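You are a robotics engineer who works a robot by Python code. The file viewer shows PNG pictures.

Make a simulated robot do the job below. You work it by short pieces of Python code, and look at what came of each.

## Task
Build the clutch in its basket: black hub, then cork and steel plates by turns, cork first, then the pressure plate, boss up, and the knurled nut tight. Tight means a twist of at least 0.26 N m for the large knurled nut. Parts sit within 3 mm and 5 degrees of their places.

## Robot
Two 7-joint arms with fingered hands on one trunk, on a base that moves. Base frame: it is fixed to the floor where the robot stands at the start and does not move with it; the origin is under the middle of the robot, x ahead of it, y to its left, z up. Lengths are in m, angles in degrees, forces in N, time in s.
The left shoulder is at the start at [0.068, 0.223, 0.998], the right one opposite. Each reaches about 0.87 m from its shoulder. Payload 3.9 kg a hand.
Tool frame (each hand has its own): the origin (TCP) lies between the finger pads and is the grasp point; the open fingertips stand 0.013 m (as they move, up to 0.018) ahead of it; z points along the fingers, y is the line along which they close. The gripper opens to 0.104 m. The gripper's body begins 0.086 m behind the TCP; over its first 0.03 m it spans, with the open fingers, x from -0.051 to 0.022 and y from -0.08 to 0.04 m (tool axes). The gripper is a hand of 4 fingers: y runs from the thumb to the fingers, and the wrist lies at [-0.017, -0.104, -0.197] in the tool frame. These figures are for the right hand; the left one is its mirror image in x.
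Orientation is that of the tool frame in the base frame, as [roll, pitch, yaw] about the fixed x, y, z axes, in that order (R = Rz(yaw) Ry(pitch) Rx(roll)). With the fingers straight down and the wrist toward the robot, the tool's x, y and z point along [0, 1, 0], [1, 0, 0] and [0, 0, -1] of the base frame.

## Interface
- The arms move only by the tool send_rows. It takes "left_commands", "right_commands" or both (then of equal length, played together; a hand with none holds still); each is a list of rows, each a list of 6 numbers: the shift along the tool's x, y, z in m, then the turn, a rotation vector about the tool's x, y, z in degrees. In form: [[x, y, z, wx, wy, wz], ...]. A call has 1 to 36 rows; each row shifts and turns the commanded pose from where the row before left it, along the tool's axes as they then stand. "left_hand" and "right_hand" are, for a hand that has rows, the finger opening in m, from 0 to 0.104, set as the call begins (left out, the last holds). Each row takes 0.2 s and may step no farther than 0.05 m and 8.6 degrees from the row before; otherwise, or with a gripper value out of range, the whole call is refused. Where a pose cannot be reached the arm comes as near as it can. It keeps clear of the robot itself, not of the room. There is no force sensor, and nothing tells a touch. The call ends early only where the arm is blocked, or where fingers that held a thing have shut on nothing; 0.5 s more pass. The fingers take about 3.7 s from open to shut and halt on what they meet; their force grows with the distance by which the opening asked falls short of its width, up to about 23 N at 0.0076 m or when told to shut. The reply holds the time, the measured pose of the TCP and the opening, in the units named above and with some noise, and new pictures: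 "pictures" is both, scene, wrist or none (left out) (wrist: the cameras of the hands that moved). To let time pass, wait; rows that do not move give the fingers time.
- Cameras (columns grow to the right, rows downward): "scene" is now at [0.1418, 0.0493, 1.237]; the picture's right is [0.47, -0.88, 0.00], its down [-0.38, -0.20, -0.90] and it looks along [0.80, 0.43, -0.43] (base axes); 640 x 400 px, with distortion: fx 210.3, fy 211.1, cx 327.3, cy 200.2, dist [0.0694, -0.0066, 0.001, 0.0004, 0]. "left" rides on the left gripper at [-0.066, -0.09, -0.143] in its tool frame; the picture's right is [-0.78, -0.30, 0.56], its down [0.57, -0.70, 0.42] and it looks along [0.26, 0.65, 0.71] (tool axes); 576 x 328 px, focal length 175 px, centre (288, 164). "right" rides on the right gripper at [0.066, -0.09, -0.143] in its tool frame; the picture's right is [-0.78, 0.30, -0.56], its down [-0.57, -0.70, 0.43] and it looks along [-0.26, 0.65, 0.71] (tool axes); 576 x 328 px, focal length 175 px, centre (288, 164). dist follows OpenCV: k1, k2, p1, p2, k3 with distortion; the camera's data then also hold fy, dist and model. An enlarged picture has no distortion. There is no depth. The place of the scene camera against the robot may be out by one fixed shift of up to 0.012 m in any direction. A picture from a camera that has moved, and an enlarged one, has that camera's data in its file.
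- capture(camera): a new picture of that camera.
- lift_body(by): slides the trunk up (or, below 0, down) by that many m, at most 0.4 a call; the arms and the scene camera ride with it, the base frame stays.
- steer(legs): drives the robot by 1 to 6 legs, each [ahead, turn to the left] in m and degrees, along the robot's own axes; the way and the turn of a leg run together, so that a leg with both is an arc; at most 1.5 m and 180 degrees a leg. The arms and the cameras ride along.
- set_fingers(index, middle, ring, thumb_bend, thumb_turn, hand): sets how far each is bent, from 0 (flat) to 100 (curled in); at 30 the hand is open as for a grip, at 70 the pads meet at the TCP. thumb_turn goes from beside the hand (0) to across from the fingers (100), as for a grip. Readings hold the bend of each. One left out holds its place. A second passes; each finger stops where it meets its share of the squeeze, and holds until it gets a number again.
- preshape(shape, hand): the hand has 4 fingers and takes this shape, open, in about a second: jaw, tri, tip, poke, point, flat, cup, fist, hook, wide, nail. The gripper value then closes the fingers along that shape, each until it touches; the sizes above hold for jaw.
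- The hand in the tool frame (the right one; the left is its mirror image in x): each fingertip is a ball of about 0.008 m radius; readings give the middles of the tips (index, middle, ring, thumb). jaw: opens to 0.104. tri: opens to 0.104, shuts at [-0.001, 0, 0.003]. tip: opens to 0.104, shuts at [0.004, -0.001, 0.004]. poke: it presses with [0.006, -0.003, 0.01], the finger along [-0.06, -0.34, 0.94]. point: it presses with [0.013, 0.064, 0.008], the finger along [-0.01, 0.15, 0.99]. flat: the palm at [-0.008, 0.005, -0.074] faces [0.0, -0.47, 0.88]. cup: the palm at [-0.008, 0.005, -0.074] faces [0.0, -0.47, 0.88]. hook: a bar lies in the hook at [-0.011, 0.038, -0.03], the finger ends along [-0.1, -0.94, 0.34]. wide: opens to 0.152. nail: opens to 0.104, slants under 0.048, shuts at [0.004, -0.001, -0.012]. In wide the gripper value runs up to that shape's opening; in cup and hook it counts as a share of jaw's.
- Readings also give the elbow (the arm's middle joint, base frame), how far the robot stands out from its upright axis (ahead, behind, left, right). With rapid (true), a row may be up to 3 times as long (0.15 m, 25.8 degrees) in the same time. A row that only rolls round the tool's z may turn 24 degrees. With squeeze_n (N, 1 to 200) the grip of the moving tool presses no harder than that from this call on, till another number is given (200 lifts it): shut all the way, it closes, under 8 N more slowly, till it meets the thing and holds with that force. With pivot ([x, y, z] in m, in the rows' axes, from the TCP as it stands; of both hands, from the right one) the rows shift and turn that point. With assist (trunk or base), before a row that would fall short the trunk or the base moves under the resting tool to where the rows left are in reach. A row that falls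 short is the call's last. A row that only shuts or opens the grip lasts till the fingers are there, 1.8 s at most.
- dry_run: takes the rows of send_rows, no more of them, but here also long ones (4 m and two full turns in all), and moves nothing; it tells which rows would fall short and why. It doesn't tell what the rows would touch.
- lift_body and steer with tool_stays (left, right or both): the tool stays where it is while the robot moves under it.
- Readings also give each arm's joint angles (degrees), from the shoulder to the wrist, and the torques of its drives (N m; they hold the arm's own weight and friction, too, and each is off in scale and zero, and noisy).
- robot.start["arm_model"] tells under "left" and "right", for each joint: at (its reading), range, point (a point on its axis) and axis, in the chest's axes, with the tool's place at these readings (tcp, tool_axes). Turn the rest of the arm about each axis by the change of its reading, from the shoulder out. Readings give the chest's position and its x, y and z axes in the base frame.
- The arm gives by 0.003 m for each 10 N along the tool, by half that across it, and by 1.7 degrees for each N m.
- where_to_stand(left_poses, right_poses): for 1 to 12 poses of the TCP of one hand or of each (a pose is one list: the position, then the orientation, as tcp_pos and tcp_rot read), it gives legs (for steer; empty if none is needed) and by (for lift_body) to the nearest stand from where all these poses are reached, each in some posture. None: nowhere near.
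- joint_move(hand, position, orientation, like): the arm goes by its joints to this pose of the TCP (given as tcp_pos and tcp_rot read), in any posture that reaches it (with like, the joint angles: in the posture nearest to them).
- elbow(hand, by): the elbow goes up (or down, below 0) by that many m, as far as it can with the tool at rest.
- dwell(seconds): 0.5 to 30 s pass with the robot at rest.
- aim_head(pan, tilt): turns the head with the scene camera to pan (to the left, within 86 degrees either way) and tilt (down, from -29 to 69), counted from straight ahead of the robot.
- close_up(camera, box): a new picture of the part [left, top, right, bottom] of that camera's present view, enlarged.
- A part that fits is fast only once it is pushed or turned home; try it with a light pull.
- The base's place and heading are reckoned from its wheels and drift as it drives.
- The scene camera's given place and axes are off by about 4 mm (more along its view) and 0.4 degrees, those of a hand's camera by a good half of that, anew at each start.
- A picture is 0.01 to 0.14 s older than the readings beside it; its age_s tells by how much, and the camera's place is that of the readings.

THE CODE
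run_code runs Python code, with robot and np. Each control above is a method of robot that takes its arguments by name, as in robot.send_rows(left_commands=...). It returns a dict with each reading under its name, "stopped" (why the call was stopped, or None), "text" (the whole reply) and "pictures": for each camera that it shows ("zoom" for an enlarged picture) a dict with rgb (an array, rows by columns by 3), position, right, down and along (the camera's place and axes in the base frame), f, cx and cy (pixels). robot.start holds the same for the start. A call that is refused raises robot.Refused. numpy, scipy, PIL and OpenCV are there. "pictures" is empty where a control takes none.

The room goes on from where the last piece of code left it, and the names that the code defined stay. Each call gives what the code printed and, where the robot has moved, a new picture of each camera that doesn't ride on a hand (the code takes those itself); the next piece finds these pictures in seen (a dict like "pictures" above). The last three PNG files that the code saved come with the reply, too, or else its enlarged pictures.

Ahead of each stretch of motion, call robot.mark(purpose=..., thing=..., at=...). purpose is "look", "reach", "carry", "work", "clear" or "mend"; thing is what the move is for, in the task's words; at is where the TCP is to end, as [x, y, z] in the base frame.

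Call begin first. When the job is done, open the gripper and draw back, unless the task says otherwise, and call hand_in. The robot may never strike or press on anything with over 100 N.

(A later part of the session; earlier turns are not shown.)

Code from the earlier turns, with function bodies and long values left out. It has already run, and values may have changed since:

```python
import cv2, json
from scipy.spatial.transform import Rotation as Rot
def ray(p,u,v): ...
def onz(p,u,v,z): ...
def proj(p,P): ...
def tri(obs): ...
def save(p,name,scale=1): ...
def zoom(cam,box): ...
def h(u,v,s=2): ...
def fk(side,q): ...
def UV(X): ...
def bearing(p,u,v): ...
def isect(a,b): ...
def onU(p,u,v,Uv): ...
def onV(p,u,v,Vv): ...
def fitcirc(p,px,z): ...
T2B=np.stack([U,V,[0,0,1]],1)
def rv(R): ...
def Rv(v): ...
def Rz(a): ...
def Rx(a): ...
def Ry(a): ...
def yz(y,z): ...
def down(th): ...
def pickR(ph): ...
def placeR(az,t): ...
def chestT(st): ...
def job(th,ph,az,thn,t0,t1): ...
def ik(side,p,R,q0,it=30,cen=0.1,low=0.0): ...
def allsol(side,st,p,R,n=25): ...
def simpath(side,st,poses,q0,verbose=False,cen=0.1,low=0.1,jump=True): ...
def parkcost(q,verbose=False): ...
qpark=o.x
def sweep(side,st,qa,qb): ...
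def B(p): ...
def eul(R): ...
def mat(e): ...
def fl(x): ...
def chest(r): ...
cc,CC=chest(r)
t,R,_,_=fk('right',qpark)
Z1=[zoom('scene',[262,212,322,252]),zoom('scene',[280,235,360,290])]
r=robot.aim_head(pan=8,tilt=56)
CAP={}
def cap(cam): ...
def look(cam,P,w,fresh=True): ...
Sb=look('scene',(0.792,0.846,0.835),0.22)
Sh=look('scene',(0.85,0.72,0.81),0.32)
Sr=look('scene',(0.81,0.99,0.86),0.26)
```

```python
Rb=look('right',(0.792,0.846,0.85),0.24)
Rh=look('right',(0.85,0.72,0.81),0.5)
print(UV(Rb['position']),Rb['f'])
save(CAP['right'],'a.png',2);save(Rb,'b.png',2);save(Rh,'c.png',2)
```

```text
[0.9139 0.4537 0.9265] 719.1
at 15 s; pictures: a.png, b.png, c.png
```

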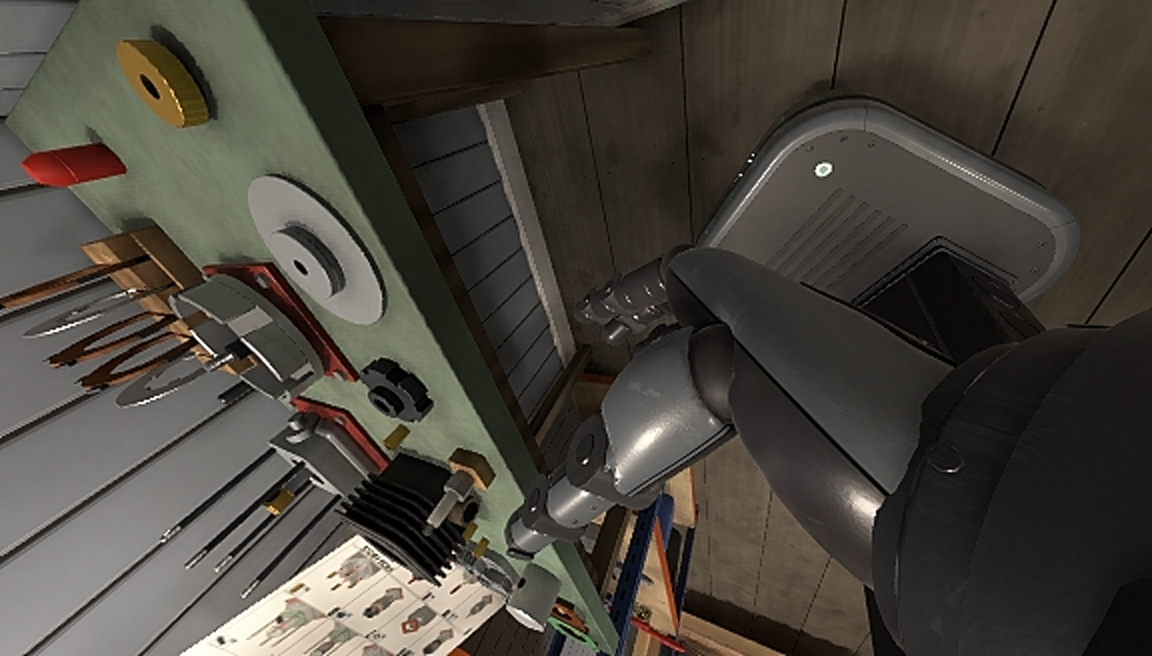

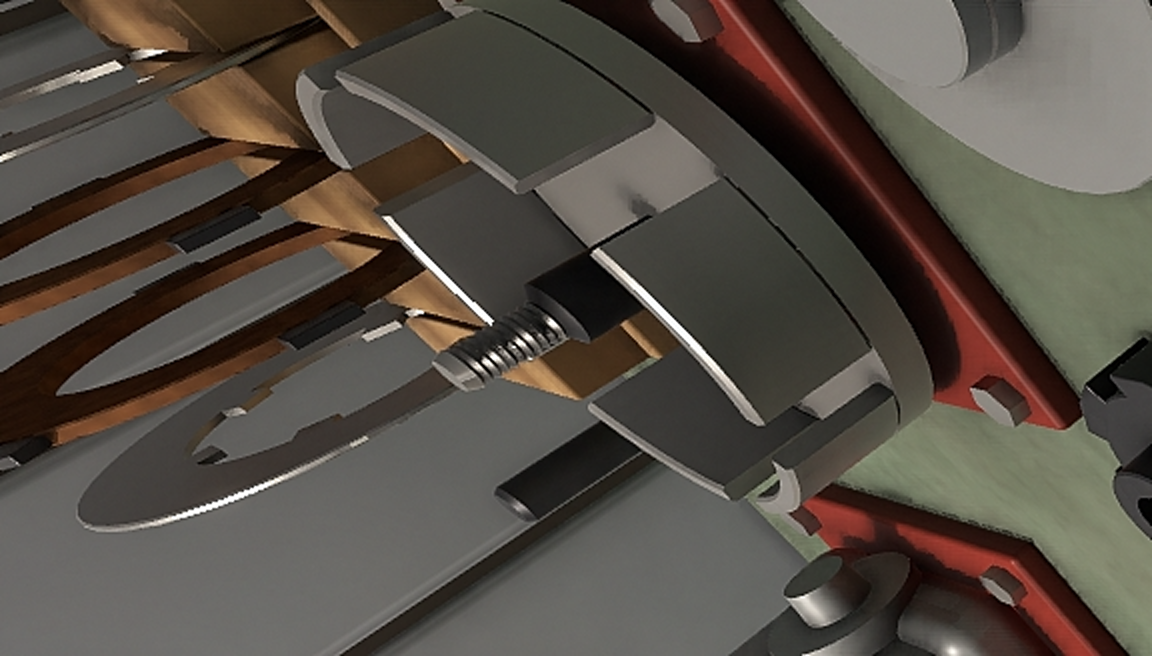

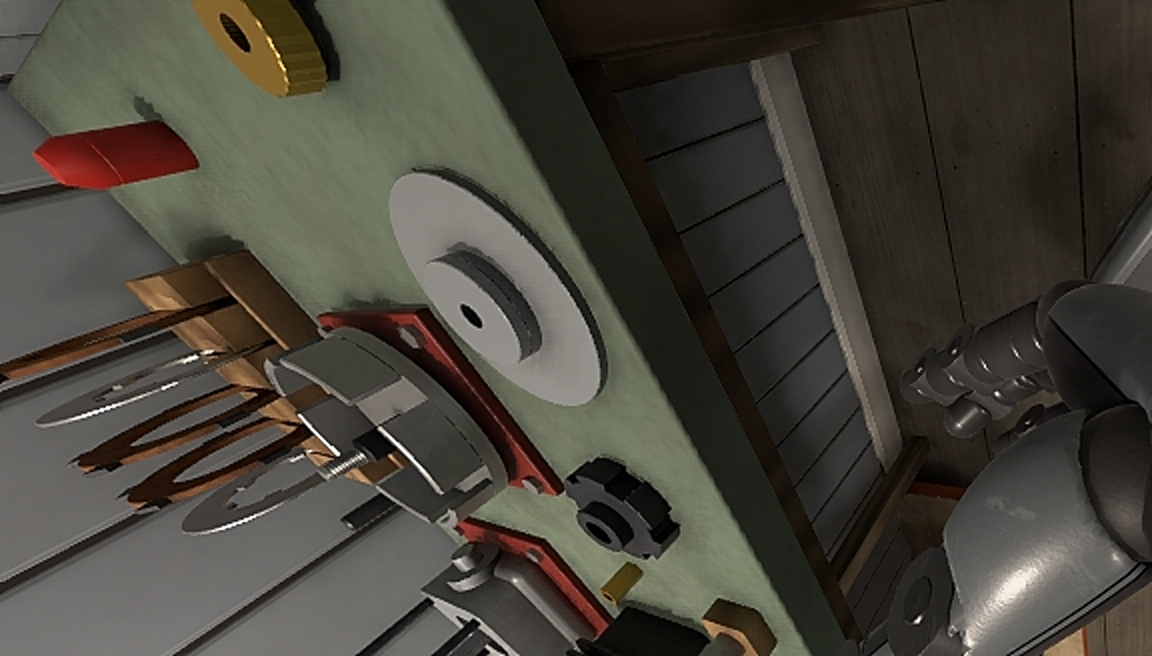

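```python
def rect(p,P,w,W=1200,H=800,up=(0,0,1)):
    X=B(P);o=np.array(p['position']);a=X-o;d=np.linalg.norm(a);a/=d
    rr=np.cross(a,B(up));rr/=np.linalg.norm(rr);dd=np.cross(a,rr);f=W*d/w
    K2=np.array([[f,0,W/2],[0,f,H/2],[0,0,1]]);K1=np.array([[p['f'],0,p['cx']-0.5],[0,p['f'],p['cy']-0.5],[0,0,1]])
    R1=np.stack([p['right'],p['down'],p['along']],1);R2=np.stack([rr,dd,a],1)
    Hm=K1@R1.T@R2@np.linalg.inv(K2)
    im=cv2.warpPerspective(np.asarray(p['rgb'],np.uint8),Hm,(W,H),flags=cv2.INTER_CUBIC|cv2.WARP_INVERSE_MAP)
    return dict(rgb=im,position=o,right=rr,down=dd,along=a,f=f,cx=W/2,cy=H/2,R1=R1)
def view(cam,P,w,up=(0,0,1),W=1200,H=800):
    p=cap(cam);q=dict(p);q.pop('dist',None);v=rect(q,P,w,W,H,up)
    cs=[]
    for u_,v_ in [(0,0),(W,0),(0,H),(W,H),(W/2,0),(W/2,H),(0,H/2),(W,H/2)]:
        k=0.8 if (u_ in (0,W) and v_ in (0,H)) else 1.0
        o,d=ray(v,W/2+(u_-W/2)*k,H/2+(v_-H/2)*k);cs.append(proj(p,o+d)[0])
    cs=np.array(cs);Hh,Ww=p['rgb'].shape[:2]
    box=[max(0,cs[:,0].min()),max(0,cs[:,1].min()),min(Ww,cs[:,0].max()),min(Hh,cs[:,1].max())]
    z=zoom(cam,box);v=rect(z,P,w,W,H,up);v['cam']=cam;v['raw']=z;return v
def gam(im,g=0.7): return (255*(np.asarray(im)/255.)**g).astype(np.uint8)
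def show(*vs,g=0.75):
    for v,n in zip(vs,'abc'): save(gam(v['rgb'] if isinstance(v,dict) else v,g),n+'.png')
for cam in ('scene','right','left'):
    for i in range(3):
        p=cap(cam);print(cam,p['position'],p['along'],p['right'])
A_s=view('scene',(0.83,0.79,0.82),0.36);A_r=view('right',(0.83,0.77,0.82),0.36);A_l=view('left',(0.82,0.82,0.82),0.42)
show(A_s,A_r,A_l)
```

```text
scene [0.7257 0.2123 1.4269] [ 0.4023  0.3869 -0.8297] [ 0.6932 -0.7207  0.0001]
scene [0.7257 0.2123 1.4269] [ 0.4023  0.3869 -0.8297] [ 0.6932 -0.7207  0.0001]
scene [0.7257 0.2123 1.4269] [ 0.4023  0.3869 -0.8297] [ 0.6932 -0.7207  0.0001]
right [1.0129 0.1226 0.9265] [-0.3664  0.6136 -0.6994] [-0.5015 -0.7634 -0.407 ]
right [1.0129 0.1226 0.9265] [-0.3664  0.6136 -0.6994] [-0.5015 -0.7634 -0.407 ]
right [1.0129 0.1226 0.9265] [-0.3664  0.6136 -0.6994] [-0.5015 -0.7634 -0.407 ]
left [0.6362 0.6274 1.439 ] [ 0.37    0.5941 -0.7142] [ 0.2153 -0.8027 -0.5561]
left [0.6362 0.6274 1.439 ] [ 0.37    0.5941 -0.7142] [ 0.2153 -0.8027 -0.5561]
left [0.6362 0.6274 1.439 ] [ 0.37    0.5941 -0.7142] [ 0.2153 -0.8027 -0.5561]
at 15 s; pictures: a.png, b.png, c.png
```

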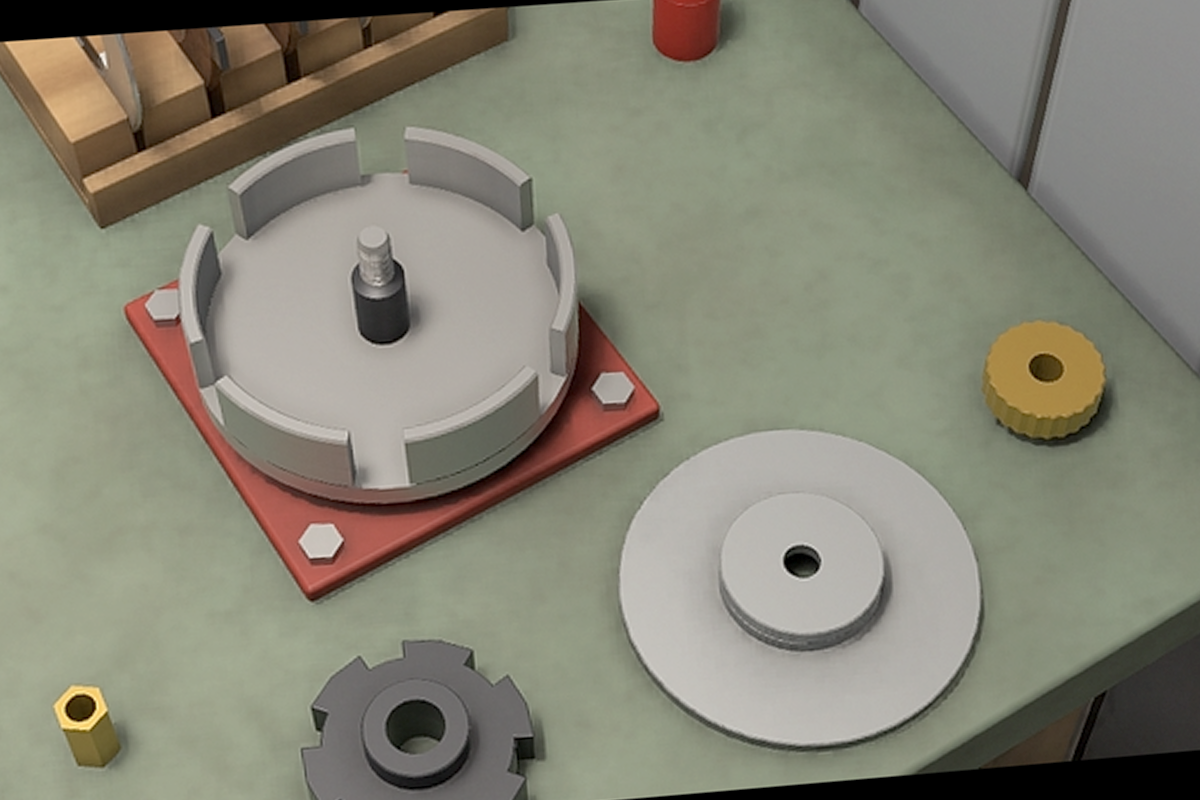

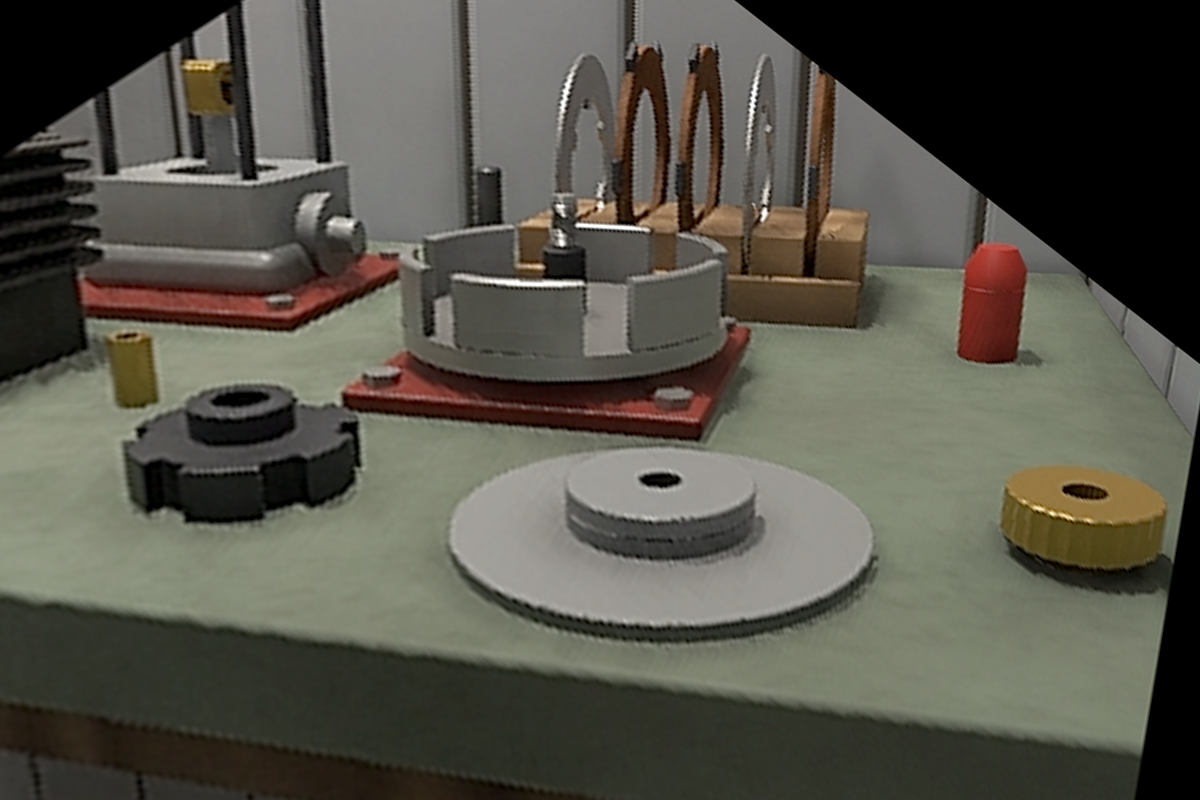

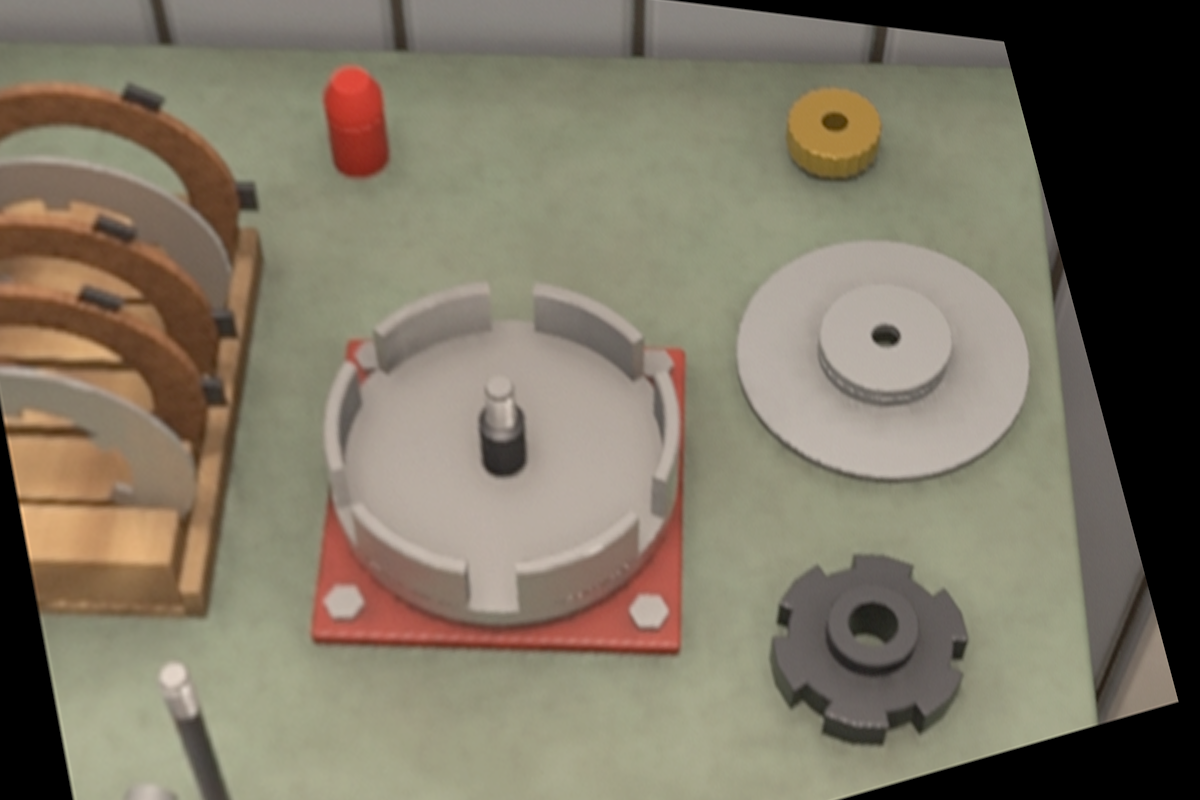

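```python
from scipy.optimize import least_squares
OBS=[]
def add(v,**k):
    for n,uv in k.items(): OBS.append((v,n,np.array(uv,float)))
add(A_s,nut=(1046,368),pp=(802,561),hub=(415,726.5),bFL=(321,539.5),bFR=(612,386.5),shaft=(373.5,237),bn=(80,707),rFL=(312,592),rFR=(660,407),rBL=(125,307),rackFL=(103,227))
add(A_r,nut=(1084.5,491),pp=(660.5,479),hub=(240,398.5),bFL=(381,372),bFR=(673,393),shaft=(564,195),bn=(129,336),red=(997,247))
add(A_l,nut=(834.5,121.5),pp=(886,335),hub=(872.5,623),bFL=(649,608),bBL=(343.5,600),shaft=(498,385),rFL=(679,644),rFR=(685,350),rBL=(313,634),red=(351,80),rackFL=(206,614),stud=(173,676))
CAL={c:np.zeros(6) for c in ('scene','left','right')}
def corr(v,cal=None):
    k=(cal or CAL)[v['cam']];R1=v['R1'];D=R1@Rv(k[3:])@R1.T
    w=dict(v);w['position']=v['position']+R1@k[:3]
    for n in ('right','down','along'):w[n]=D@v[n]
    return w
PT={};TIPOBS=[]
def bundle(verbose=True):
    names=sorted({n for v,n,uv in OBS if sum(o[1]==n for o in OBS)>1})
    X0=[tri([(corr(v),*uv) for v,m,uv in OBS if m==n])[0] for n in names];cams=list(CAL)
    sig={'scene':[0.007]*3+[0.005]*3,'left':[0.002]*3+[0.003]*3,'right':[0.002]*3+[0.003]*3}
    def res(x):
        cal={c:x[6*i:6*i+6] for i,c in enumerate(cams)};X=dict(zip(names,x[18:].reshape(-1,3)));r=[];cv={}
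        for v,n,uv in OBS:
            if n in X:
                if id(v) not in cv:cv[id(v)]=corr(v,cal)
                d=np.linalg.norm(X[n]-v['position']);r+=list((proj(cv[id(v)],X[n])[0]-uv)/v['f']*d/(0.0003+0.0005*d))
        for v,P,uv in TIPOBS:
            d=np.linalg.norm(P-v['position']);r+=list((proj(corr(v,cal),P)[0]-uv)/v['f']*d/0.0008)
        for c in cams:r+=list(cal[c]/sig[c])
        return np.array(r)
    s=least_squares(res,np.r_[np.concatenate([CAL[c] for c in cams]),np.ravel(X0)],x_scale=0.001,loss='soft_l1',f_scale=2)
    for i,c in enumerate(cams):CAL[c]=s.x[6*i:6*i+6]
    for n,X in zip(names,s.x[18:].reshape(-1,3)):PT[n]=UV(X)
    if verbose:
        print('rms',np.sqrt(np.mean(s.fun**2)),'max',np.abs(s.fun).max());[print(c,CAL[c]) for c in cams];[print(n,PT[n]) for n in names]
bundle()
def OZ(v,u,w,z): return UV(onz(corr(v),u,w,z))
def TRI(*o):
    X,e=tri([(corr(v),u,w) for v,u,w in o]);return UV(X),e
def PR(v,P): return proj(corr(v),np.atleast_2d(P)@T2B.T)
def circ(c,r,R=np.eye(3),n=90,a0=0,a1=360):
    a=np.radians(np.linspace(a0,a1,n));return np.array(c)+np.c_[r*np.cos(a),r*np.sin(a),0*a]@R.T
def draw(v,curves,col=(0,255,0),im=None):
    im=np.ascontiguousarray(v['rgb']).copy() if im is None else im
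    for cu in curves:
        px=PR(v,cu)
        if len(px)==1: cv2.drawMarker(im,tuple(int(round(a)) for a in px[0]),col,cv2.MARKER_CROSS,12,1)
        else: cv2.polylines(im,[np.round(px*16).astype(np.int32)],False,col,1,cv2.LINE_AA,4)
    return im
H_s=view('scene',PT['hub']-[0,0,.01],0.12);H_r=view('right',PT['hub']-[0,0,.01],0.12)
show(H_s,H_r,g=0.6)
```

```text
rms 0.3142722421853844 max 1.1474210517832661
scene [ 0.0034 -0.0056 -0.0012  0.0011  0.0015 -0.0003]
left [ 0.0002 -0.0007 -0.001   0.      0.0014 -0.0034]
right [ 0.0003  0.      0.0017 -0.0001 -0.0012  0.0012]
bFL [0.7443 0.7997 0.8131]
bFR [0.8458 0.8009 0.8132]
bn [0.6598 0.7811 0.8248]
hub [0.7354 0.727  0.8252]
nut [0.9607 0.7337 0.818 ]
pp [0.8589 0.7175 0.817 ]
rBL [0.7333 0.9111 0.8081]
rFL [0.7349 0.7893 0.8069]
rFR [0.8562 0.7896 0.8076]
rackFL [0.7427 0.9491 0.8019]
red [0.9491 0.9179 0.8446]
shaft [0.7948 0.8512 0.868 ]
at 15 s; pictures: a.png, b.png
```

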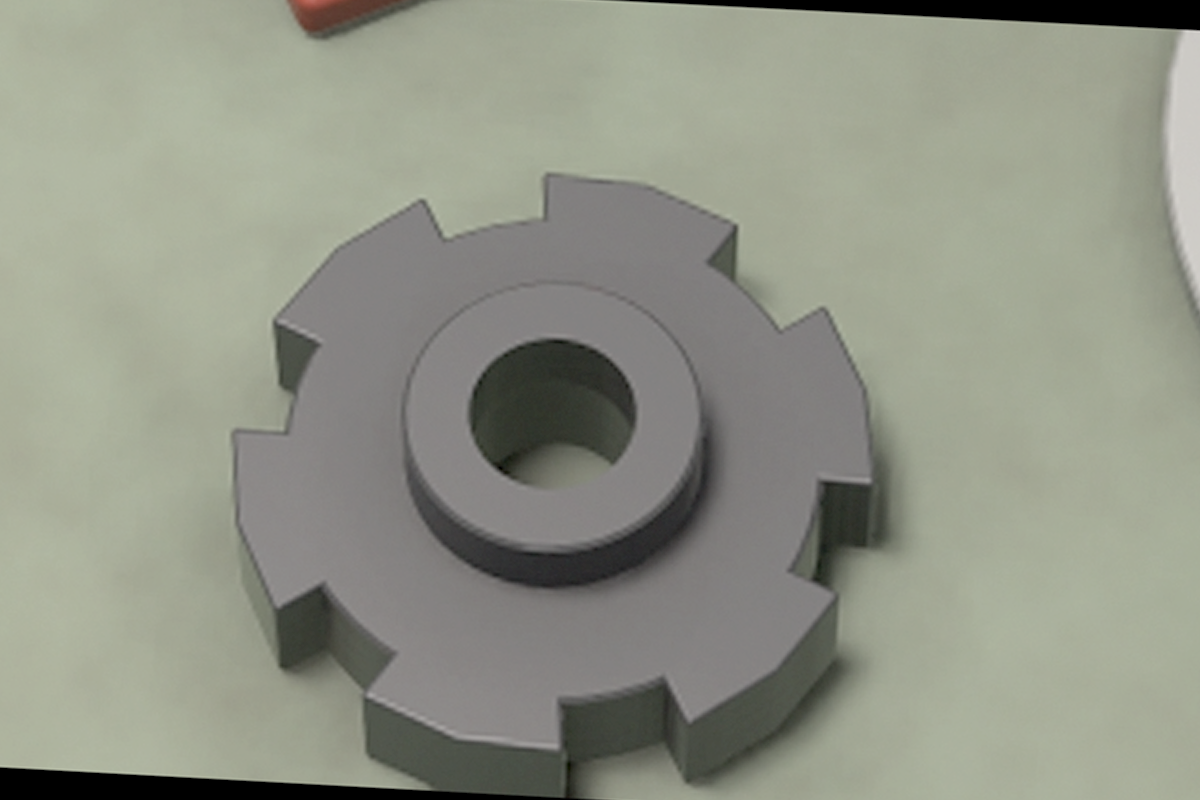

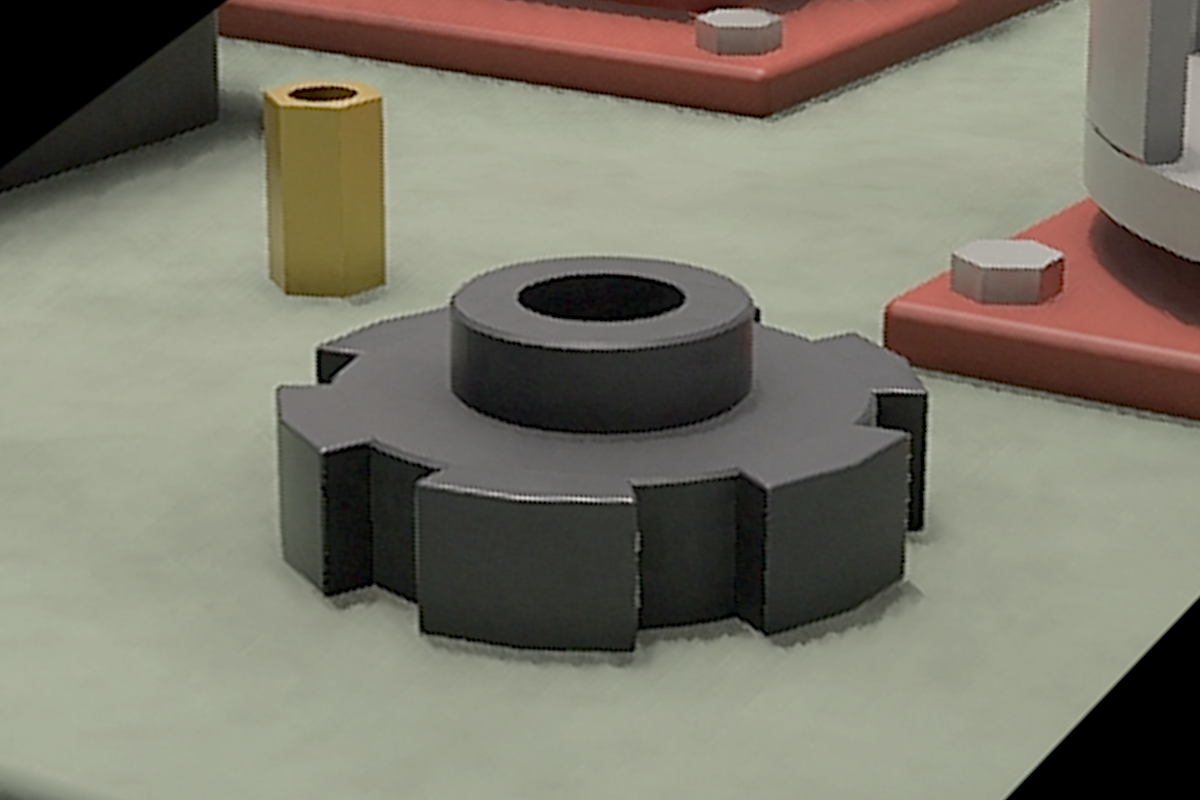

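```python
add(H_s,hub=(553,413));add(H_r,hub=(601,297),bFL=(1008,254),bn=(323,93))
hc=[(548,174),(737,226),(824,308),(871,483),(835,594),(690,722),(558,749),(367,694),(279,607),(234,431),(275,320),(424,200)]
P=np.array([OZ(H_s,u,v,0.8165) for u,v in hc]);c0=P.mean(0);d=P-c0
az=np.degrees(np.arctan2(d[:,0],d[:,1]));print(c0,np.linalg.norm(d,axis=1),az,az%60)
print(TRI((H_s,835,594),(H_r,634,498)),TRI((H_s,690,722),(H_r,420,487)),TRI((H_s,690,781),(H_r,421,632)),TRI((H_s,871,483),(H_r,767,489)),TRI((H_s,870,546),(H_r,764,633)))
B_s=view('scene',(0.795,0.851,0.835),0.19);B_r=view('right',(0.795,0.851,0.84),0.15)
show(B_s,B_r)
```

```text
[0.7352 0.7267 0.8165] [0.0322 0.0321 0.032  0.0319 0.0318 0.0321 0.0321 0.0319 0.0319 0.0322 0.0321 0.032 ] [  22.0826   58.6705   81.7575  118.6522  141.9017  178.4433 -157.6947 -121.817   -98.3884  -61.7952  -38.2103   -1.2628] [22.0826 58.6705 21.7575 58.6522 21.9017 58.4433 22.3053 58.183  21.6116 58.2048 21.7897 58.7372]
(array([0.7551, 0.702 , 0.8159]), [array([-0.4, -0.5]), array([-0.9,  0.5])]) (array([0.7363, 0.695 , 0.8154]), [array([-0.9,  0.7]), array([ 0.4, -0.1])]) (array([0.7364, 0.6948, 0.8011]), [array([-1.2,  1.7]), array([ 1.4, -0.6])]) (array([0.7634, 0.7118, 0.8154]), [array([-0.9,  0.7]), array([ 0.4, -0.1])]) (array([0.7637, 0.7114, 0.8013]), [array([-1.1,  1.3]), array([ 1. , -0.4])])
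at 15 s; pictures: a.png, b.png
```

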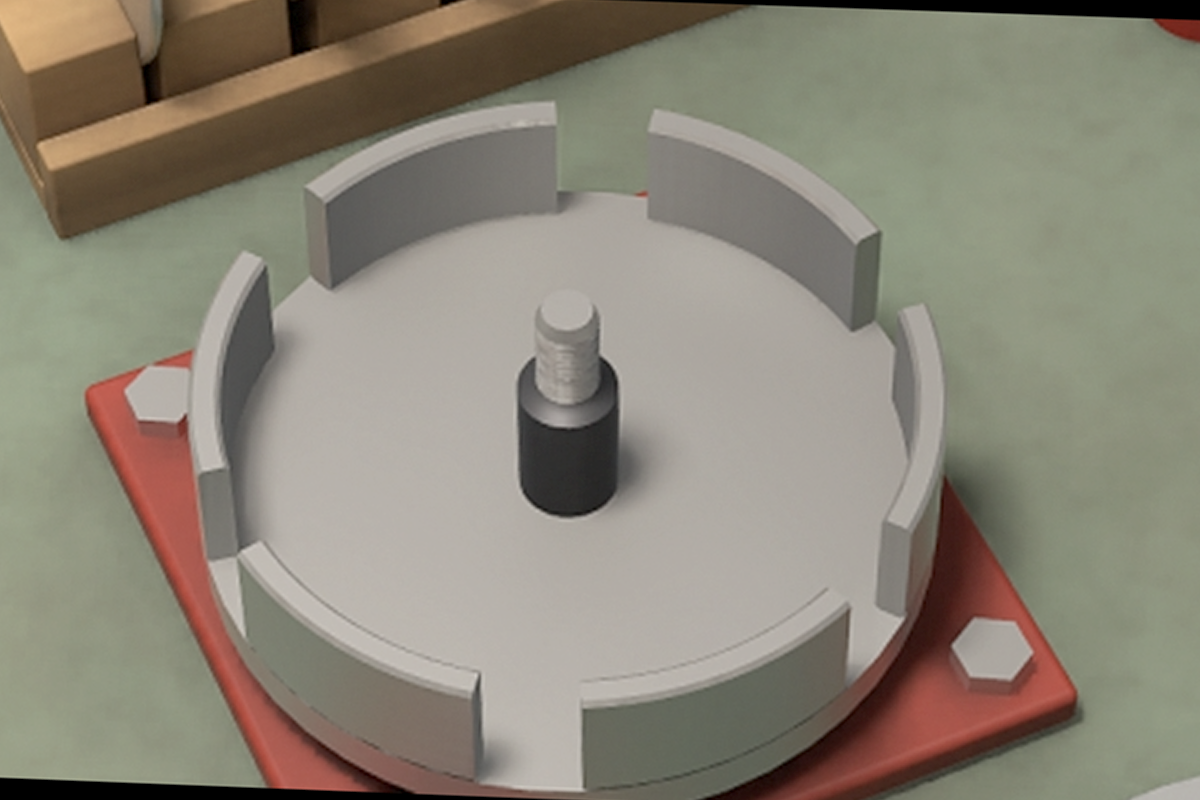

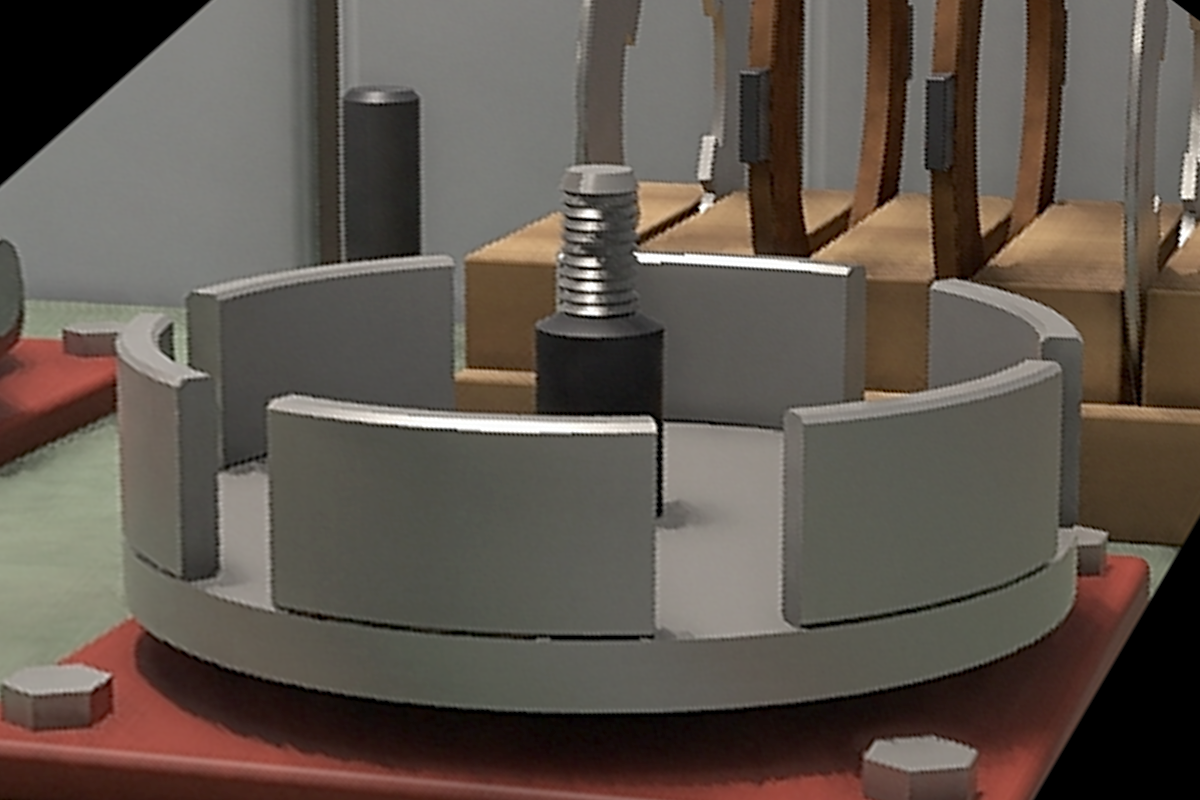

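```python
add(H_s,h1=(835,594),h2=(690,722),h3=(871,483),h4=(558,749),h5=(367,694),h6=(279,607),h7=(824,308));add(H_r,h1=(634,498),h2=(420,487),h3=(767,489),h4=(322,450),h5=(277,386),h6=(317,348),h7=(908,434))
add(B_s,shaft=(567.5,310),bFR=(991.5,649),w1=(584,787),w2=(846,682),w3=(902,615),w4=(474,779),rackFL=(62,238));add(B_r,shaft=(599.5,170),bFR=(920,751),bFL=(57,678),w1=(273,606),w2=(654,637),w3=(803,627),w4=(183,578))
bundle()
bc=[(555,103),(654,110),(880,231),(925,305),(911,528),(850,607),(582,705),(473,695),(241,552),(199,474),(245,252),(305,187)]
P=np.array([OZ(B_s,u,v,0.8455) for u,v in bc]);c0=P.mean(0);d=P-c0
az=np.degrees(np.arctan2(d[:,0],d[:,1]));print(c0,np.linalg.norm(d,axis=1),az%60,np.mean(az%60))
print(TRI((B_s,850,607),(B_r,655,428)),TRI((B_s,911,528),(B_r,803,421)),TRI((B_s,582,705),(B_r,269,407)))
print([np.linalg.norm((OZ(B_s,u,v,0.8213)-c0)[:2]) for u,v in [(557,212),(648,218),(851,330),(331,289),(878,605)]])
```

```text
rms 0.2842114874228248 max 1.2389727702164517
scene [ 0.0034 -0.0054 -0.0012  0.0012  0.0015 -0.0003]
left [ 0.0002 -0.0007 -0.001  -0.0001  0.0015 -0.0037]
right [ 0.0003  0.      0.0017 -0.0001 -0.0014  0.0013]
bFL [0.7443 0.7996 0.8133]
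bFR [0.8459 0.8007 0.8133]
bn [0.6598 0.781  0.8249]
h1 [0.7552 0.702  0.816 ]
h2 [0.7364 0.695  0.8155]
h3 [0.7635 0.7118 0.8155]
h4 [0.7233 0.6973 0.8158]
h5 [0.7082 0.7099 0.816 ]
h6 [0.7038 0.7221 0.8159]
h7 [0.7674 0.7317 0.8157]
hub [0.7355 0.727  0.8253]
nut [0.9607 0.7337 0.818 ]
pp [0.859  0.7175 0.8171]
rBL [0.7333 0.911  0.8081]
rFL [0.7349 0.7892 0.8071]
rFR [0.8562 0.7895 0.8077]
rackFL [0.7424 0.9488 0.8022]
red [0.9492 0.9179 0.8446]
shaft [0.7948 0.8511 0.868 ]
w1 [0.773  0.7961 0.8253]
w2 [0.8174 0.7969 0.8251]
w3 [0.8317 0.8053 0.825 ]
w4 [0.7583 0.8044 0.8253]
[0.7956 0.8531 0.8455] [0.0591 0.0592 0.0594 0.0591 0.0592 0.0598 0.0595 0.0594 0.0591 0.0595 0.0588 0.0594] [21.6445 37.5371 21.4848 37.5497 21.031  38.1617 21.8246 37.6955 21.7696 37.6975 21.8446 37.7347] 29.66460386358787
(array([0.8171, 0.7961, 0.8482]), [array([ 0.6, -1.2]), array([-1.9,  1.2])]) (array([0.8316, 0.8053, 0.8482]), [array([-1.2,  1. ]), array([ 1.6, -0.8])]) (array([0.7728, 0.7964, 0.848 ]), [array([-0.4,  0.1]), array([0.1, 0.1])])
[np.float64(0.055794650166884646), np.float64(0.056009913507910944), np.float64(0.0556163763567014), np.float64(0.05575747406235619), np.float64(0.0547292532487155)]
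at 15 s; pictures: none, as the robot has not moved
```

```python
LAST={}
CMD={}
def upd(r):
    LAST.clear();LAST.update(r);return r
def meas(): return UV(LAST['left_tcp_pos']),T2B.T@mat(LAST['left_tcp_rot'])
def status():
    p,R=meas()
    print('stopped',LAST['stopped'],'t',LAST['t'],'tcp',p,'dp mm',np.round((p-CMD['p'])*1000,1),'drot',np.round(np.degrees(rv(R@CMD['R'].T)),2),'gap',LAST['left_finger_gap'])
    print('  q',LAST['left_joint angles'],'tau',LAST['left_joint torques'],'elb',UV(LAST['left_elbow']),'chest',LAST['chest position'])
    print('  tips',LAST['left_fingertips'],'bend',LAST['left_bend'])
upd(r)
cc,CC=chest(LAST);cT=UV(cc);ST=(cT[0],cT[1],70.5-35.86,cT[2]);c,C=chestT(ST);print(ST)
HUB=np.array([0.7355,0.727,0.801]);BK=np.array([0.7948,0.8512,0.8252])
p1=HUB+[0,0,0.105];R1=down(70.2)
qh=ik('left',C.T@(p1-c),C.T@R1,[20,45,-48,128,30,-60,20],low=0.0,cen=0.02)[0];print(qh)
robot.mark(purpose='reach',thing='black hub',at=fl(B(HUB+[0,0,0.014])))
upd(robot.preshape(shape='tri',hand='left'))
upd(robot.joint_move(hand='left',position=fl(B(p1)),orientation=fl(eul(T2B@R1)),like=fl(qh)))
CMD.update(p=p1,R=R1);status()
C_l=view('left',(0.78,0.78,0.82),0.3);save(CAP['left'],'b.png',2);show(C_l)
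```

```text
(np.float64(0.5497779047240364), np.float64(0.3308995398565075), 34.64, np.float64(1.238))
[ 12.0143  48.0204 -46.0077 135.6478  22.6801 -69.1927  32.008 ]
stopped None t 19.1 tcp [0.7361 0.7257 0.9054] dp mm [ 0.6 -1.3 -0.6] drot [-0.09 -0.03 -0.  ] gap 0.1038
  q [11.8, 47.5, -45.9, 135.7, 22.4, -69.6, 31.8] tau [8.4, 3.5, 5.86, 6.2, -1.27, 0.73, -0.04] elb [0.2887 0.6903 1.0361] chest [0.6289, 0.1285, 1.2382]
  tips [[-0.0114, 0.0588, 0.0018], [0.0104, 0.0599, 0.0036], [0.0307, -0.0063, -0.0538], [0.0001, -0.0598, 0.0003]] bend [30.0, 30.0, 95.0, 30.0, 98.0]
at 19 s; pictures: scene, b.png, a.png
```

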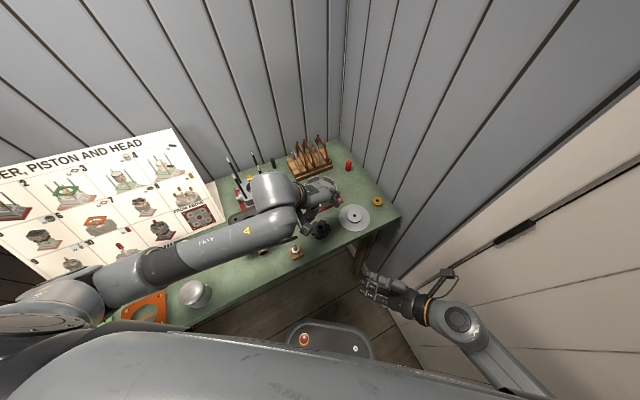

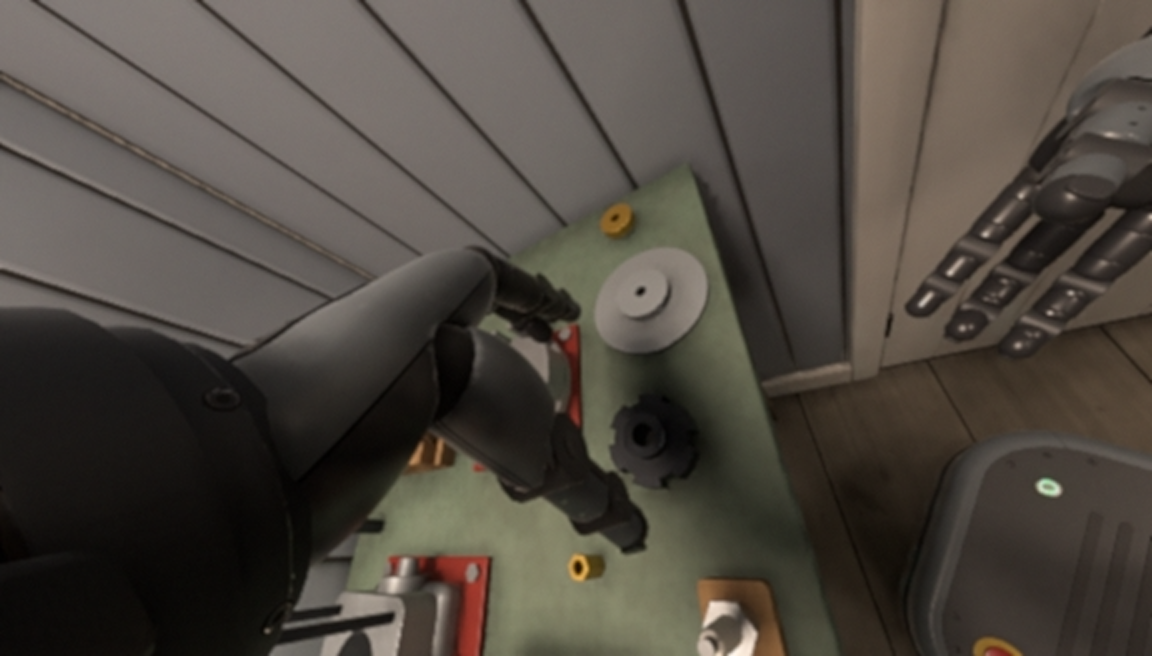

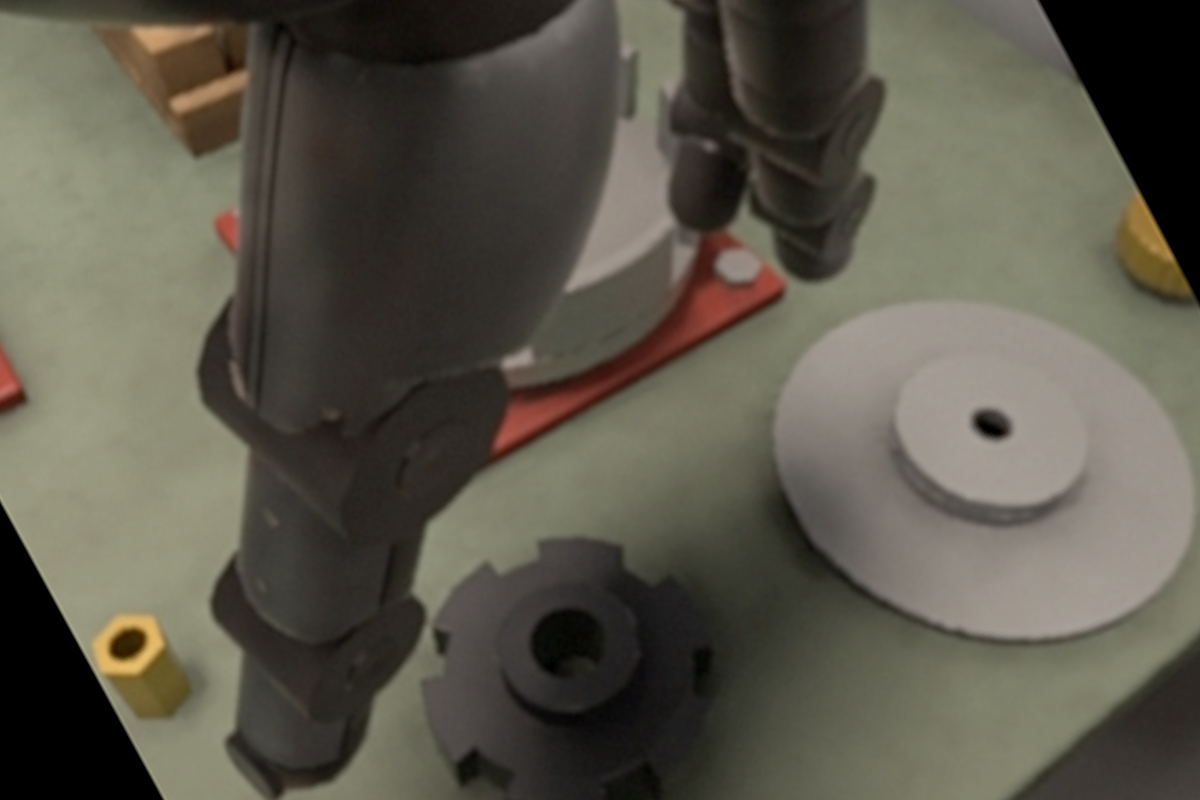

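```python
add(C_l,hub=(568,642),pp=(992,424),bFR=(738,265),bn=(127,644),rFR=(783,283),rBL=(217,221),rackFL=(197,155),h6=(422,681),h7=(672,577))
bundle()
def tips():
    p,R=meas();return np.array(LAST['left_fingertips'])@R.T+p
def ball(v,P,r=0.008):
    a=np.array(P)-UV(v['position']);return circ(P,r,yz([0.3,0.1,1],a))
T=tips();print(T)
v1=view('right',T.mean(0)+[0,0,0.03],0.2);v2=view('left',meas()[0],0.16)
show(draw(v1,[ball(v1,t) for t in T]),draw(v2,[ball(v2,t) for t in T]))
```

```text
rms 3.0312274944926076 max 36.50912701074792
scene [ 0.0018 -0.006  -0.0004  0.0016  0.0025  0.0021]
left [-0.0003 -0.0019 -0.0016 -0.0009 -0.0006 -0.0025]
right [-0.0004  0.0001  0.0027 -0.0005 -0.0025  0.0023]
bFL [0.744  0.801  0.8132]
bFR [0.8457 0.8019 0.8131]
bn [0.6594 0.7825 0.8247]
h1 [0.7548 0.7035 0.8157]
h2 [0.7359 0.6965 0.8152]
h3 [0.7631 0.7133 0.8152]
h4 [0.7228 0.6989 0.8156]
h5 [0.7077 0.7115 0.8157]
h6 [0.6998 0.7294 0.8137]
h7 [0.7671 0.7322 0.8156]
hub [0.7352 0.7282 0.8252]
nut [0.9605 0.735  0.8176]
pp [0.8587 0.7186 0.8168]
rBL [0.7338 0.9128 0.807 ]
rFL [0.7345 0.7906 0.8073]
rFR [0.8548 0.7911 0.8087]
rackFL [0.7425 0.9504 0.8023]
red [0.9492 0.9194 0.8443]
shaft [0.7947 0.8525 0.8679]
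w1 [0.7727 0.7976 0.8251]
w2 [0.8172 0.7983 0.8249]
w3 [0.8315 0.8067 0.8247]
w4 [0.7581 0.8059 0.8251]
[[0.7953 0.7349 0.9036]
 [0.7889 0.7558 0.9018]
 [0.7197 0.7526 0.9591]
 [0.6798 0.7056 0.9051]]
at 19 s; pictures: a.png, b.png
```

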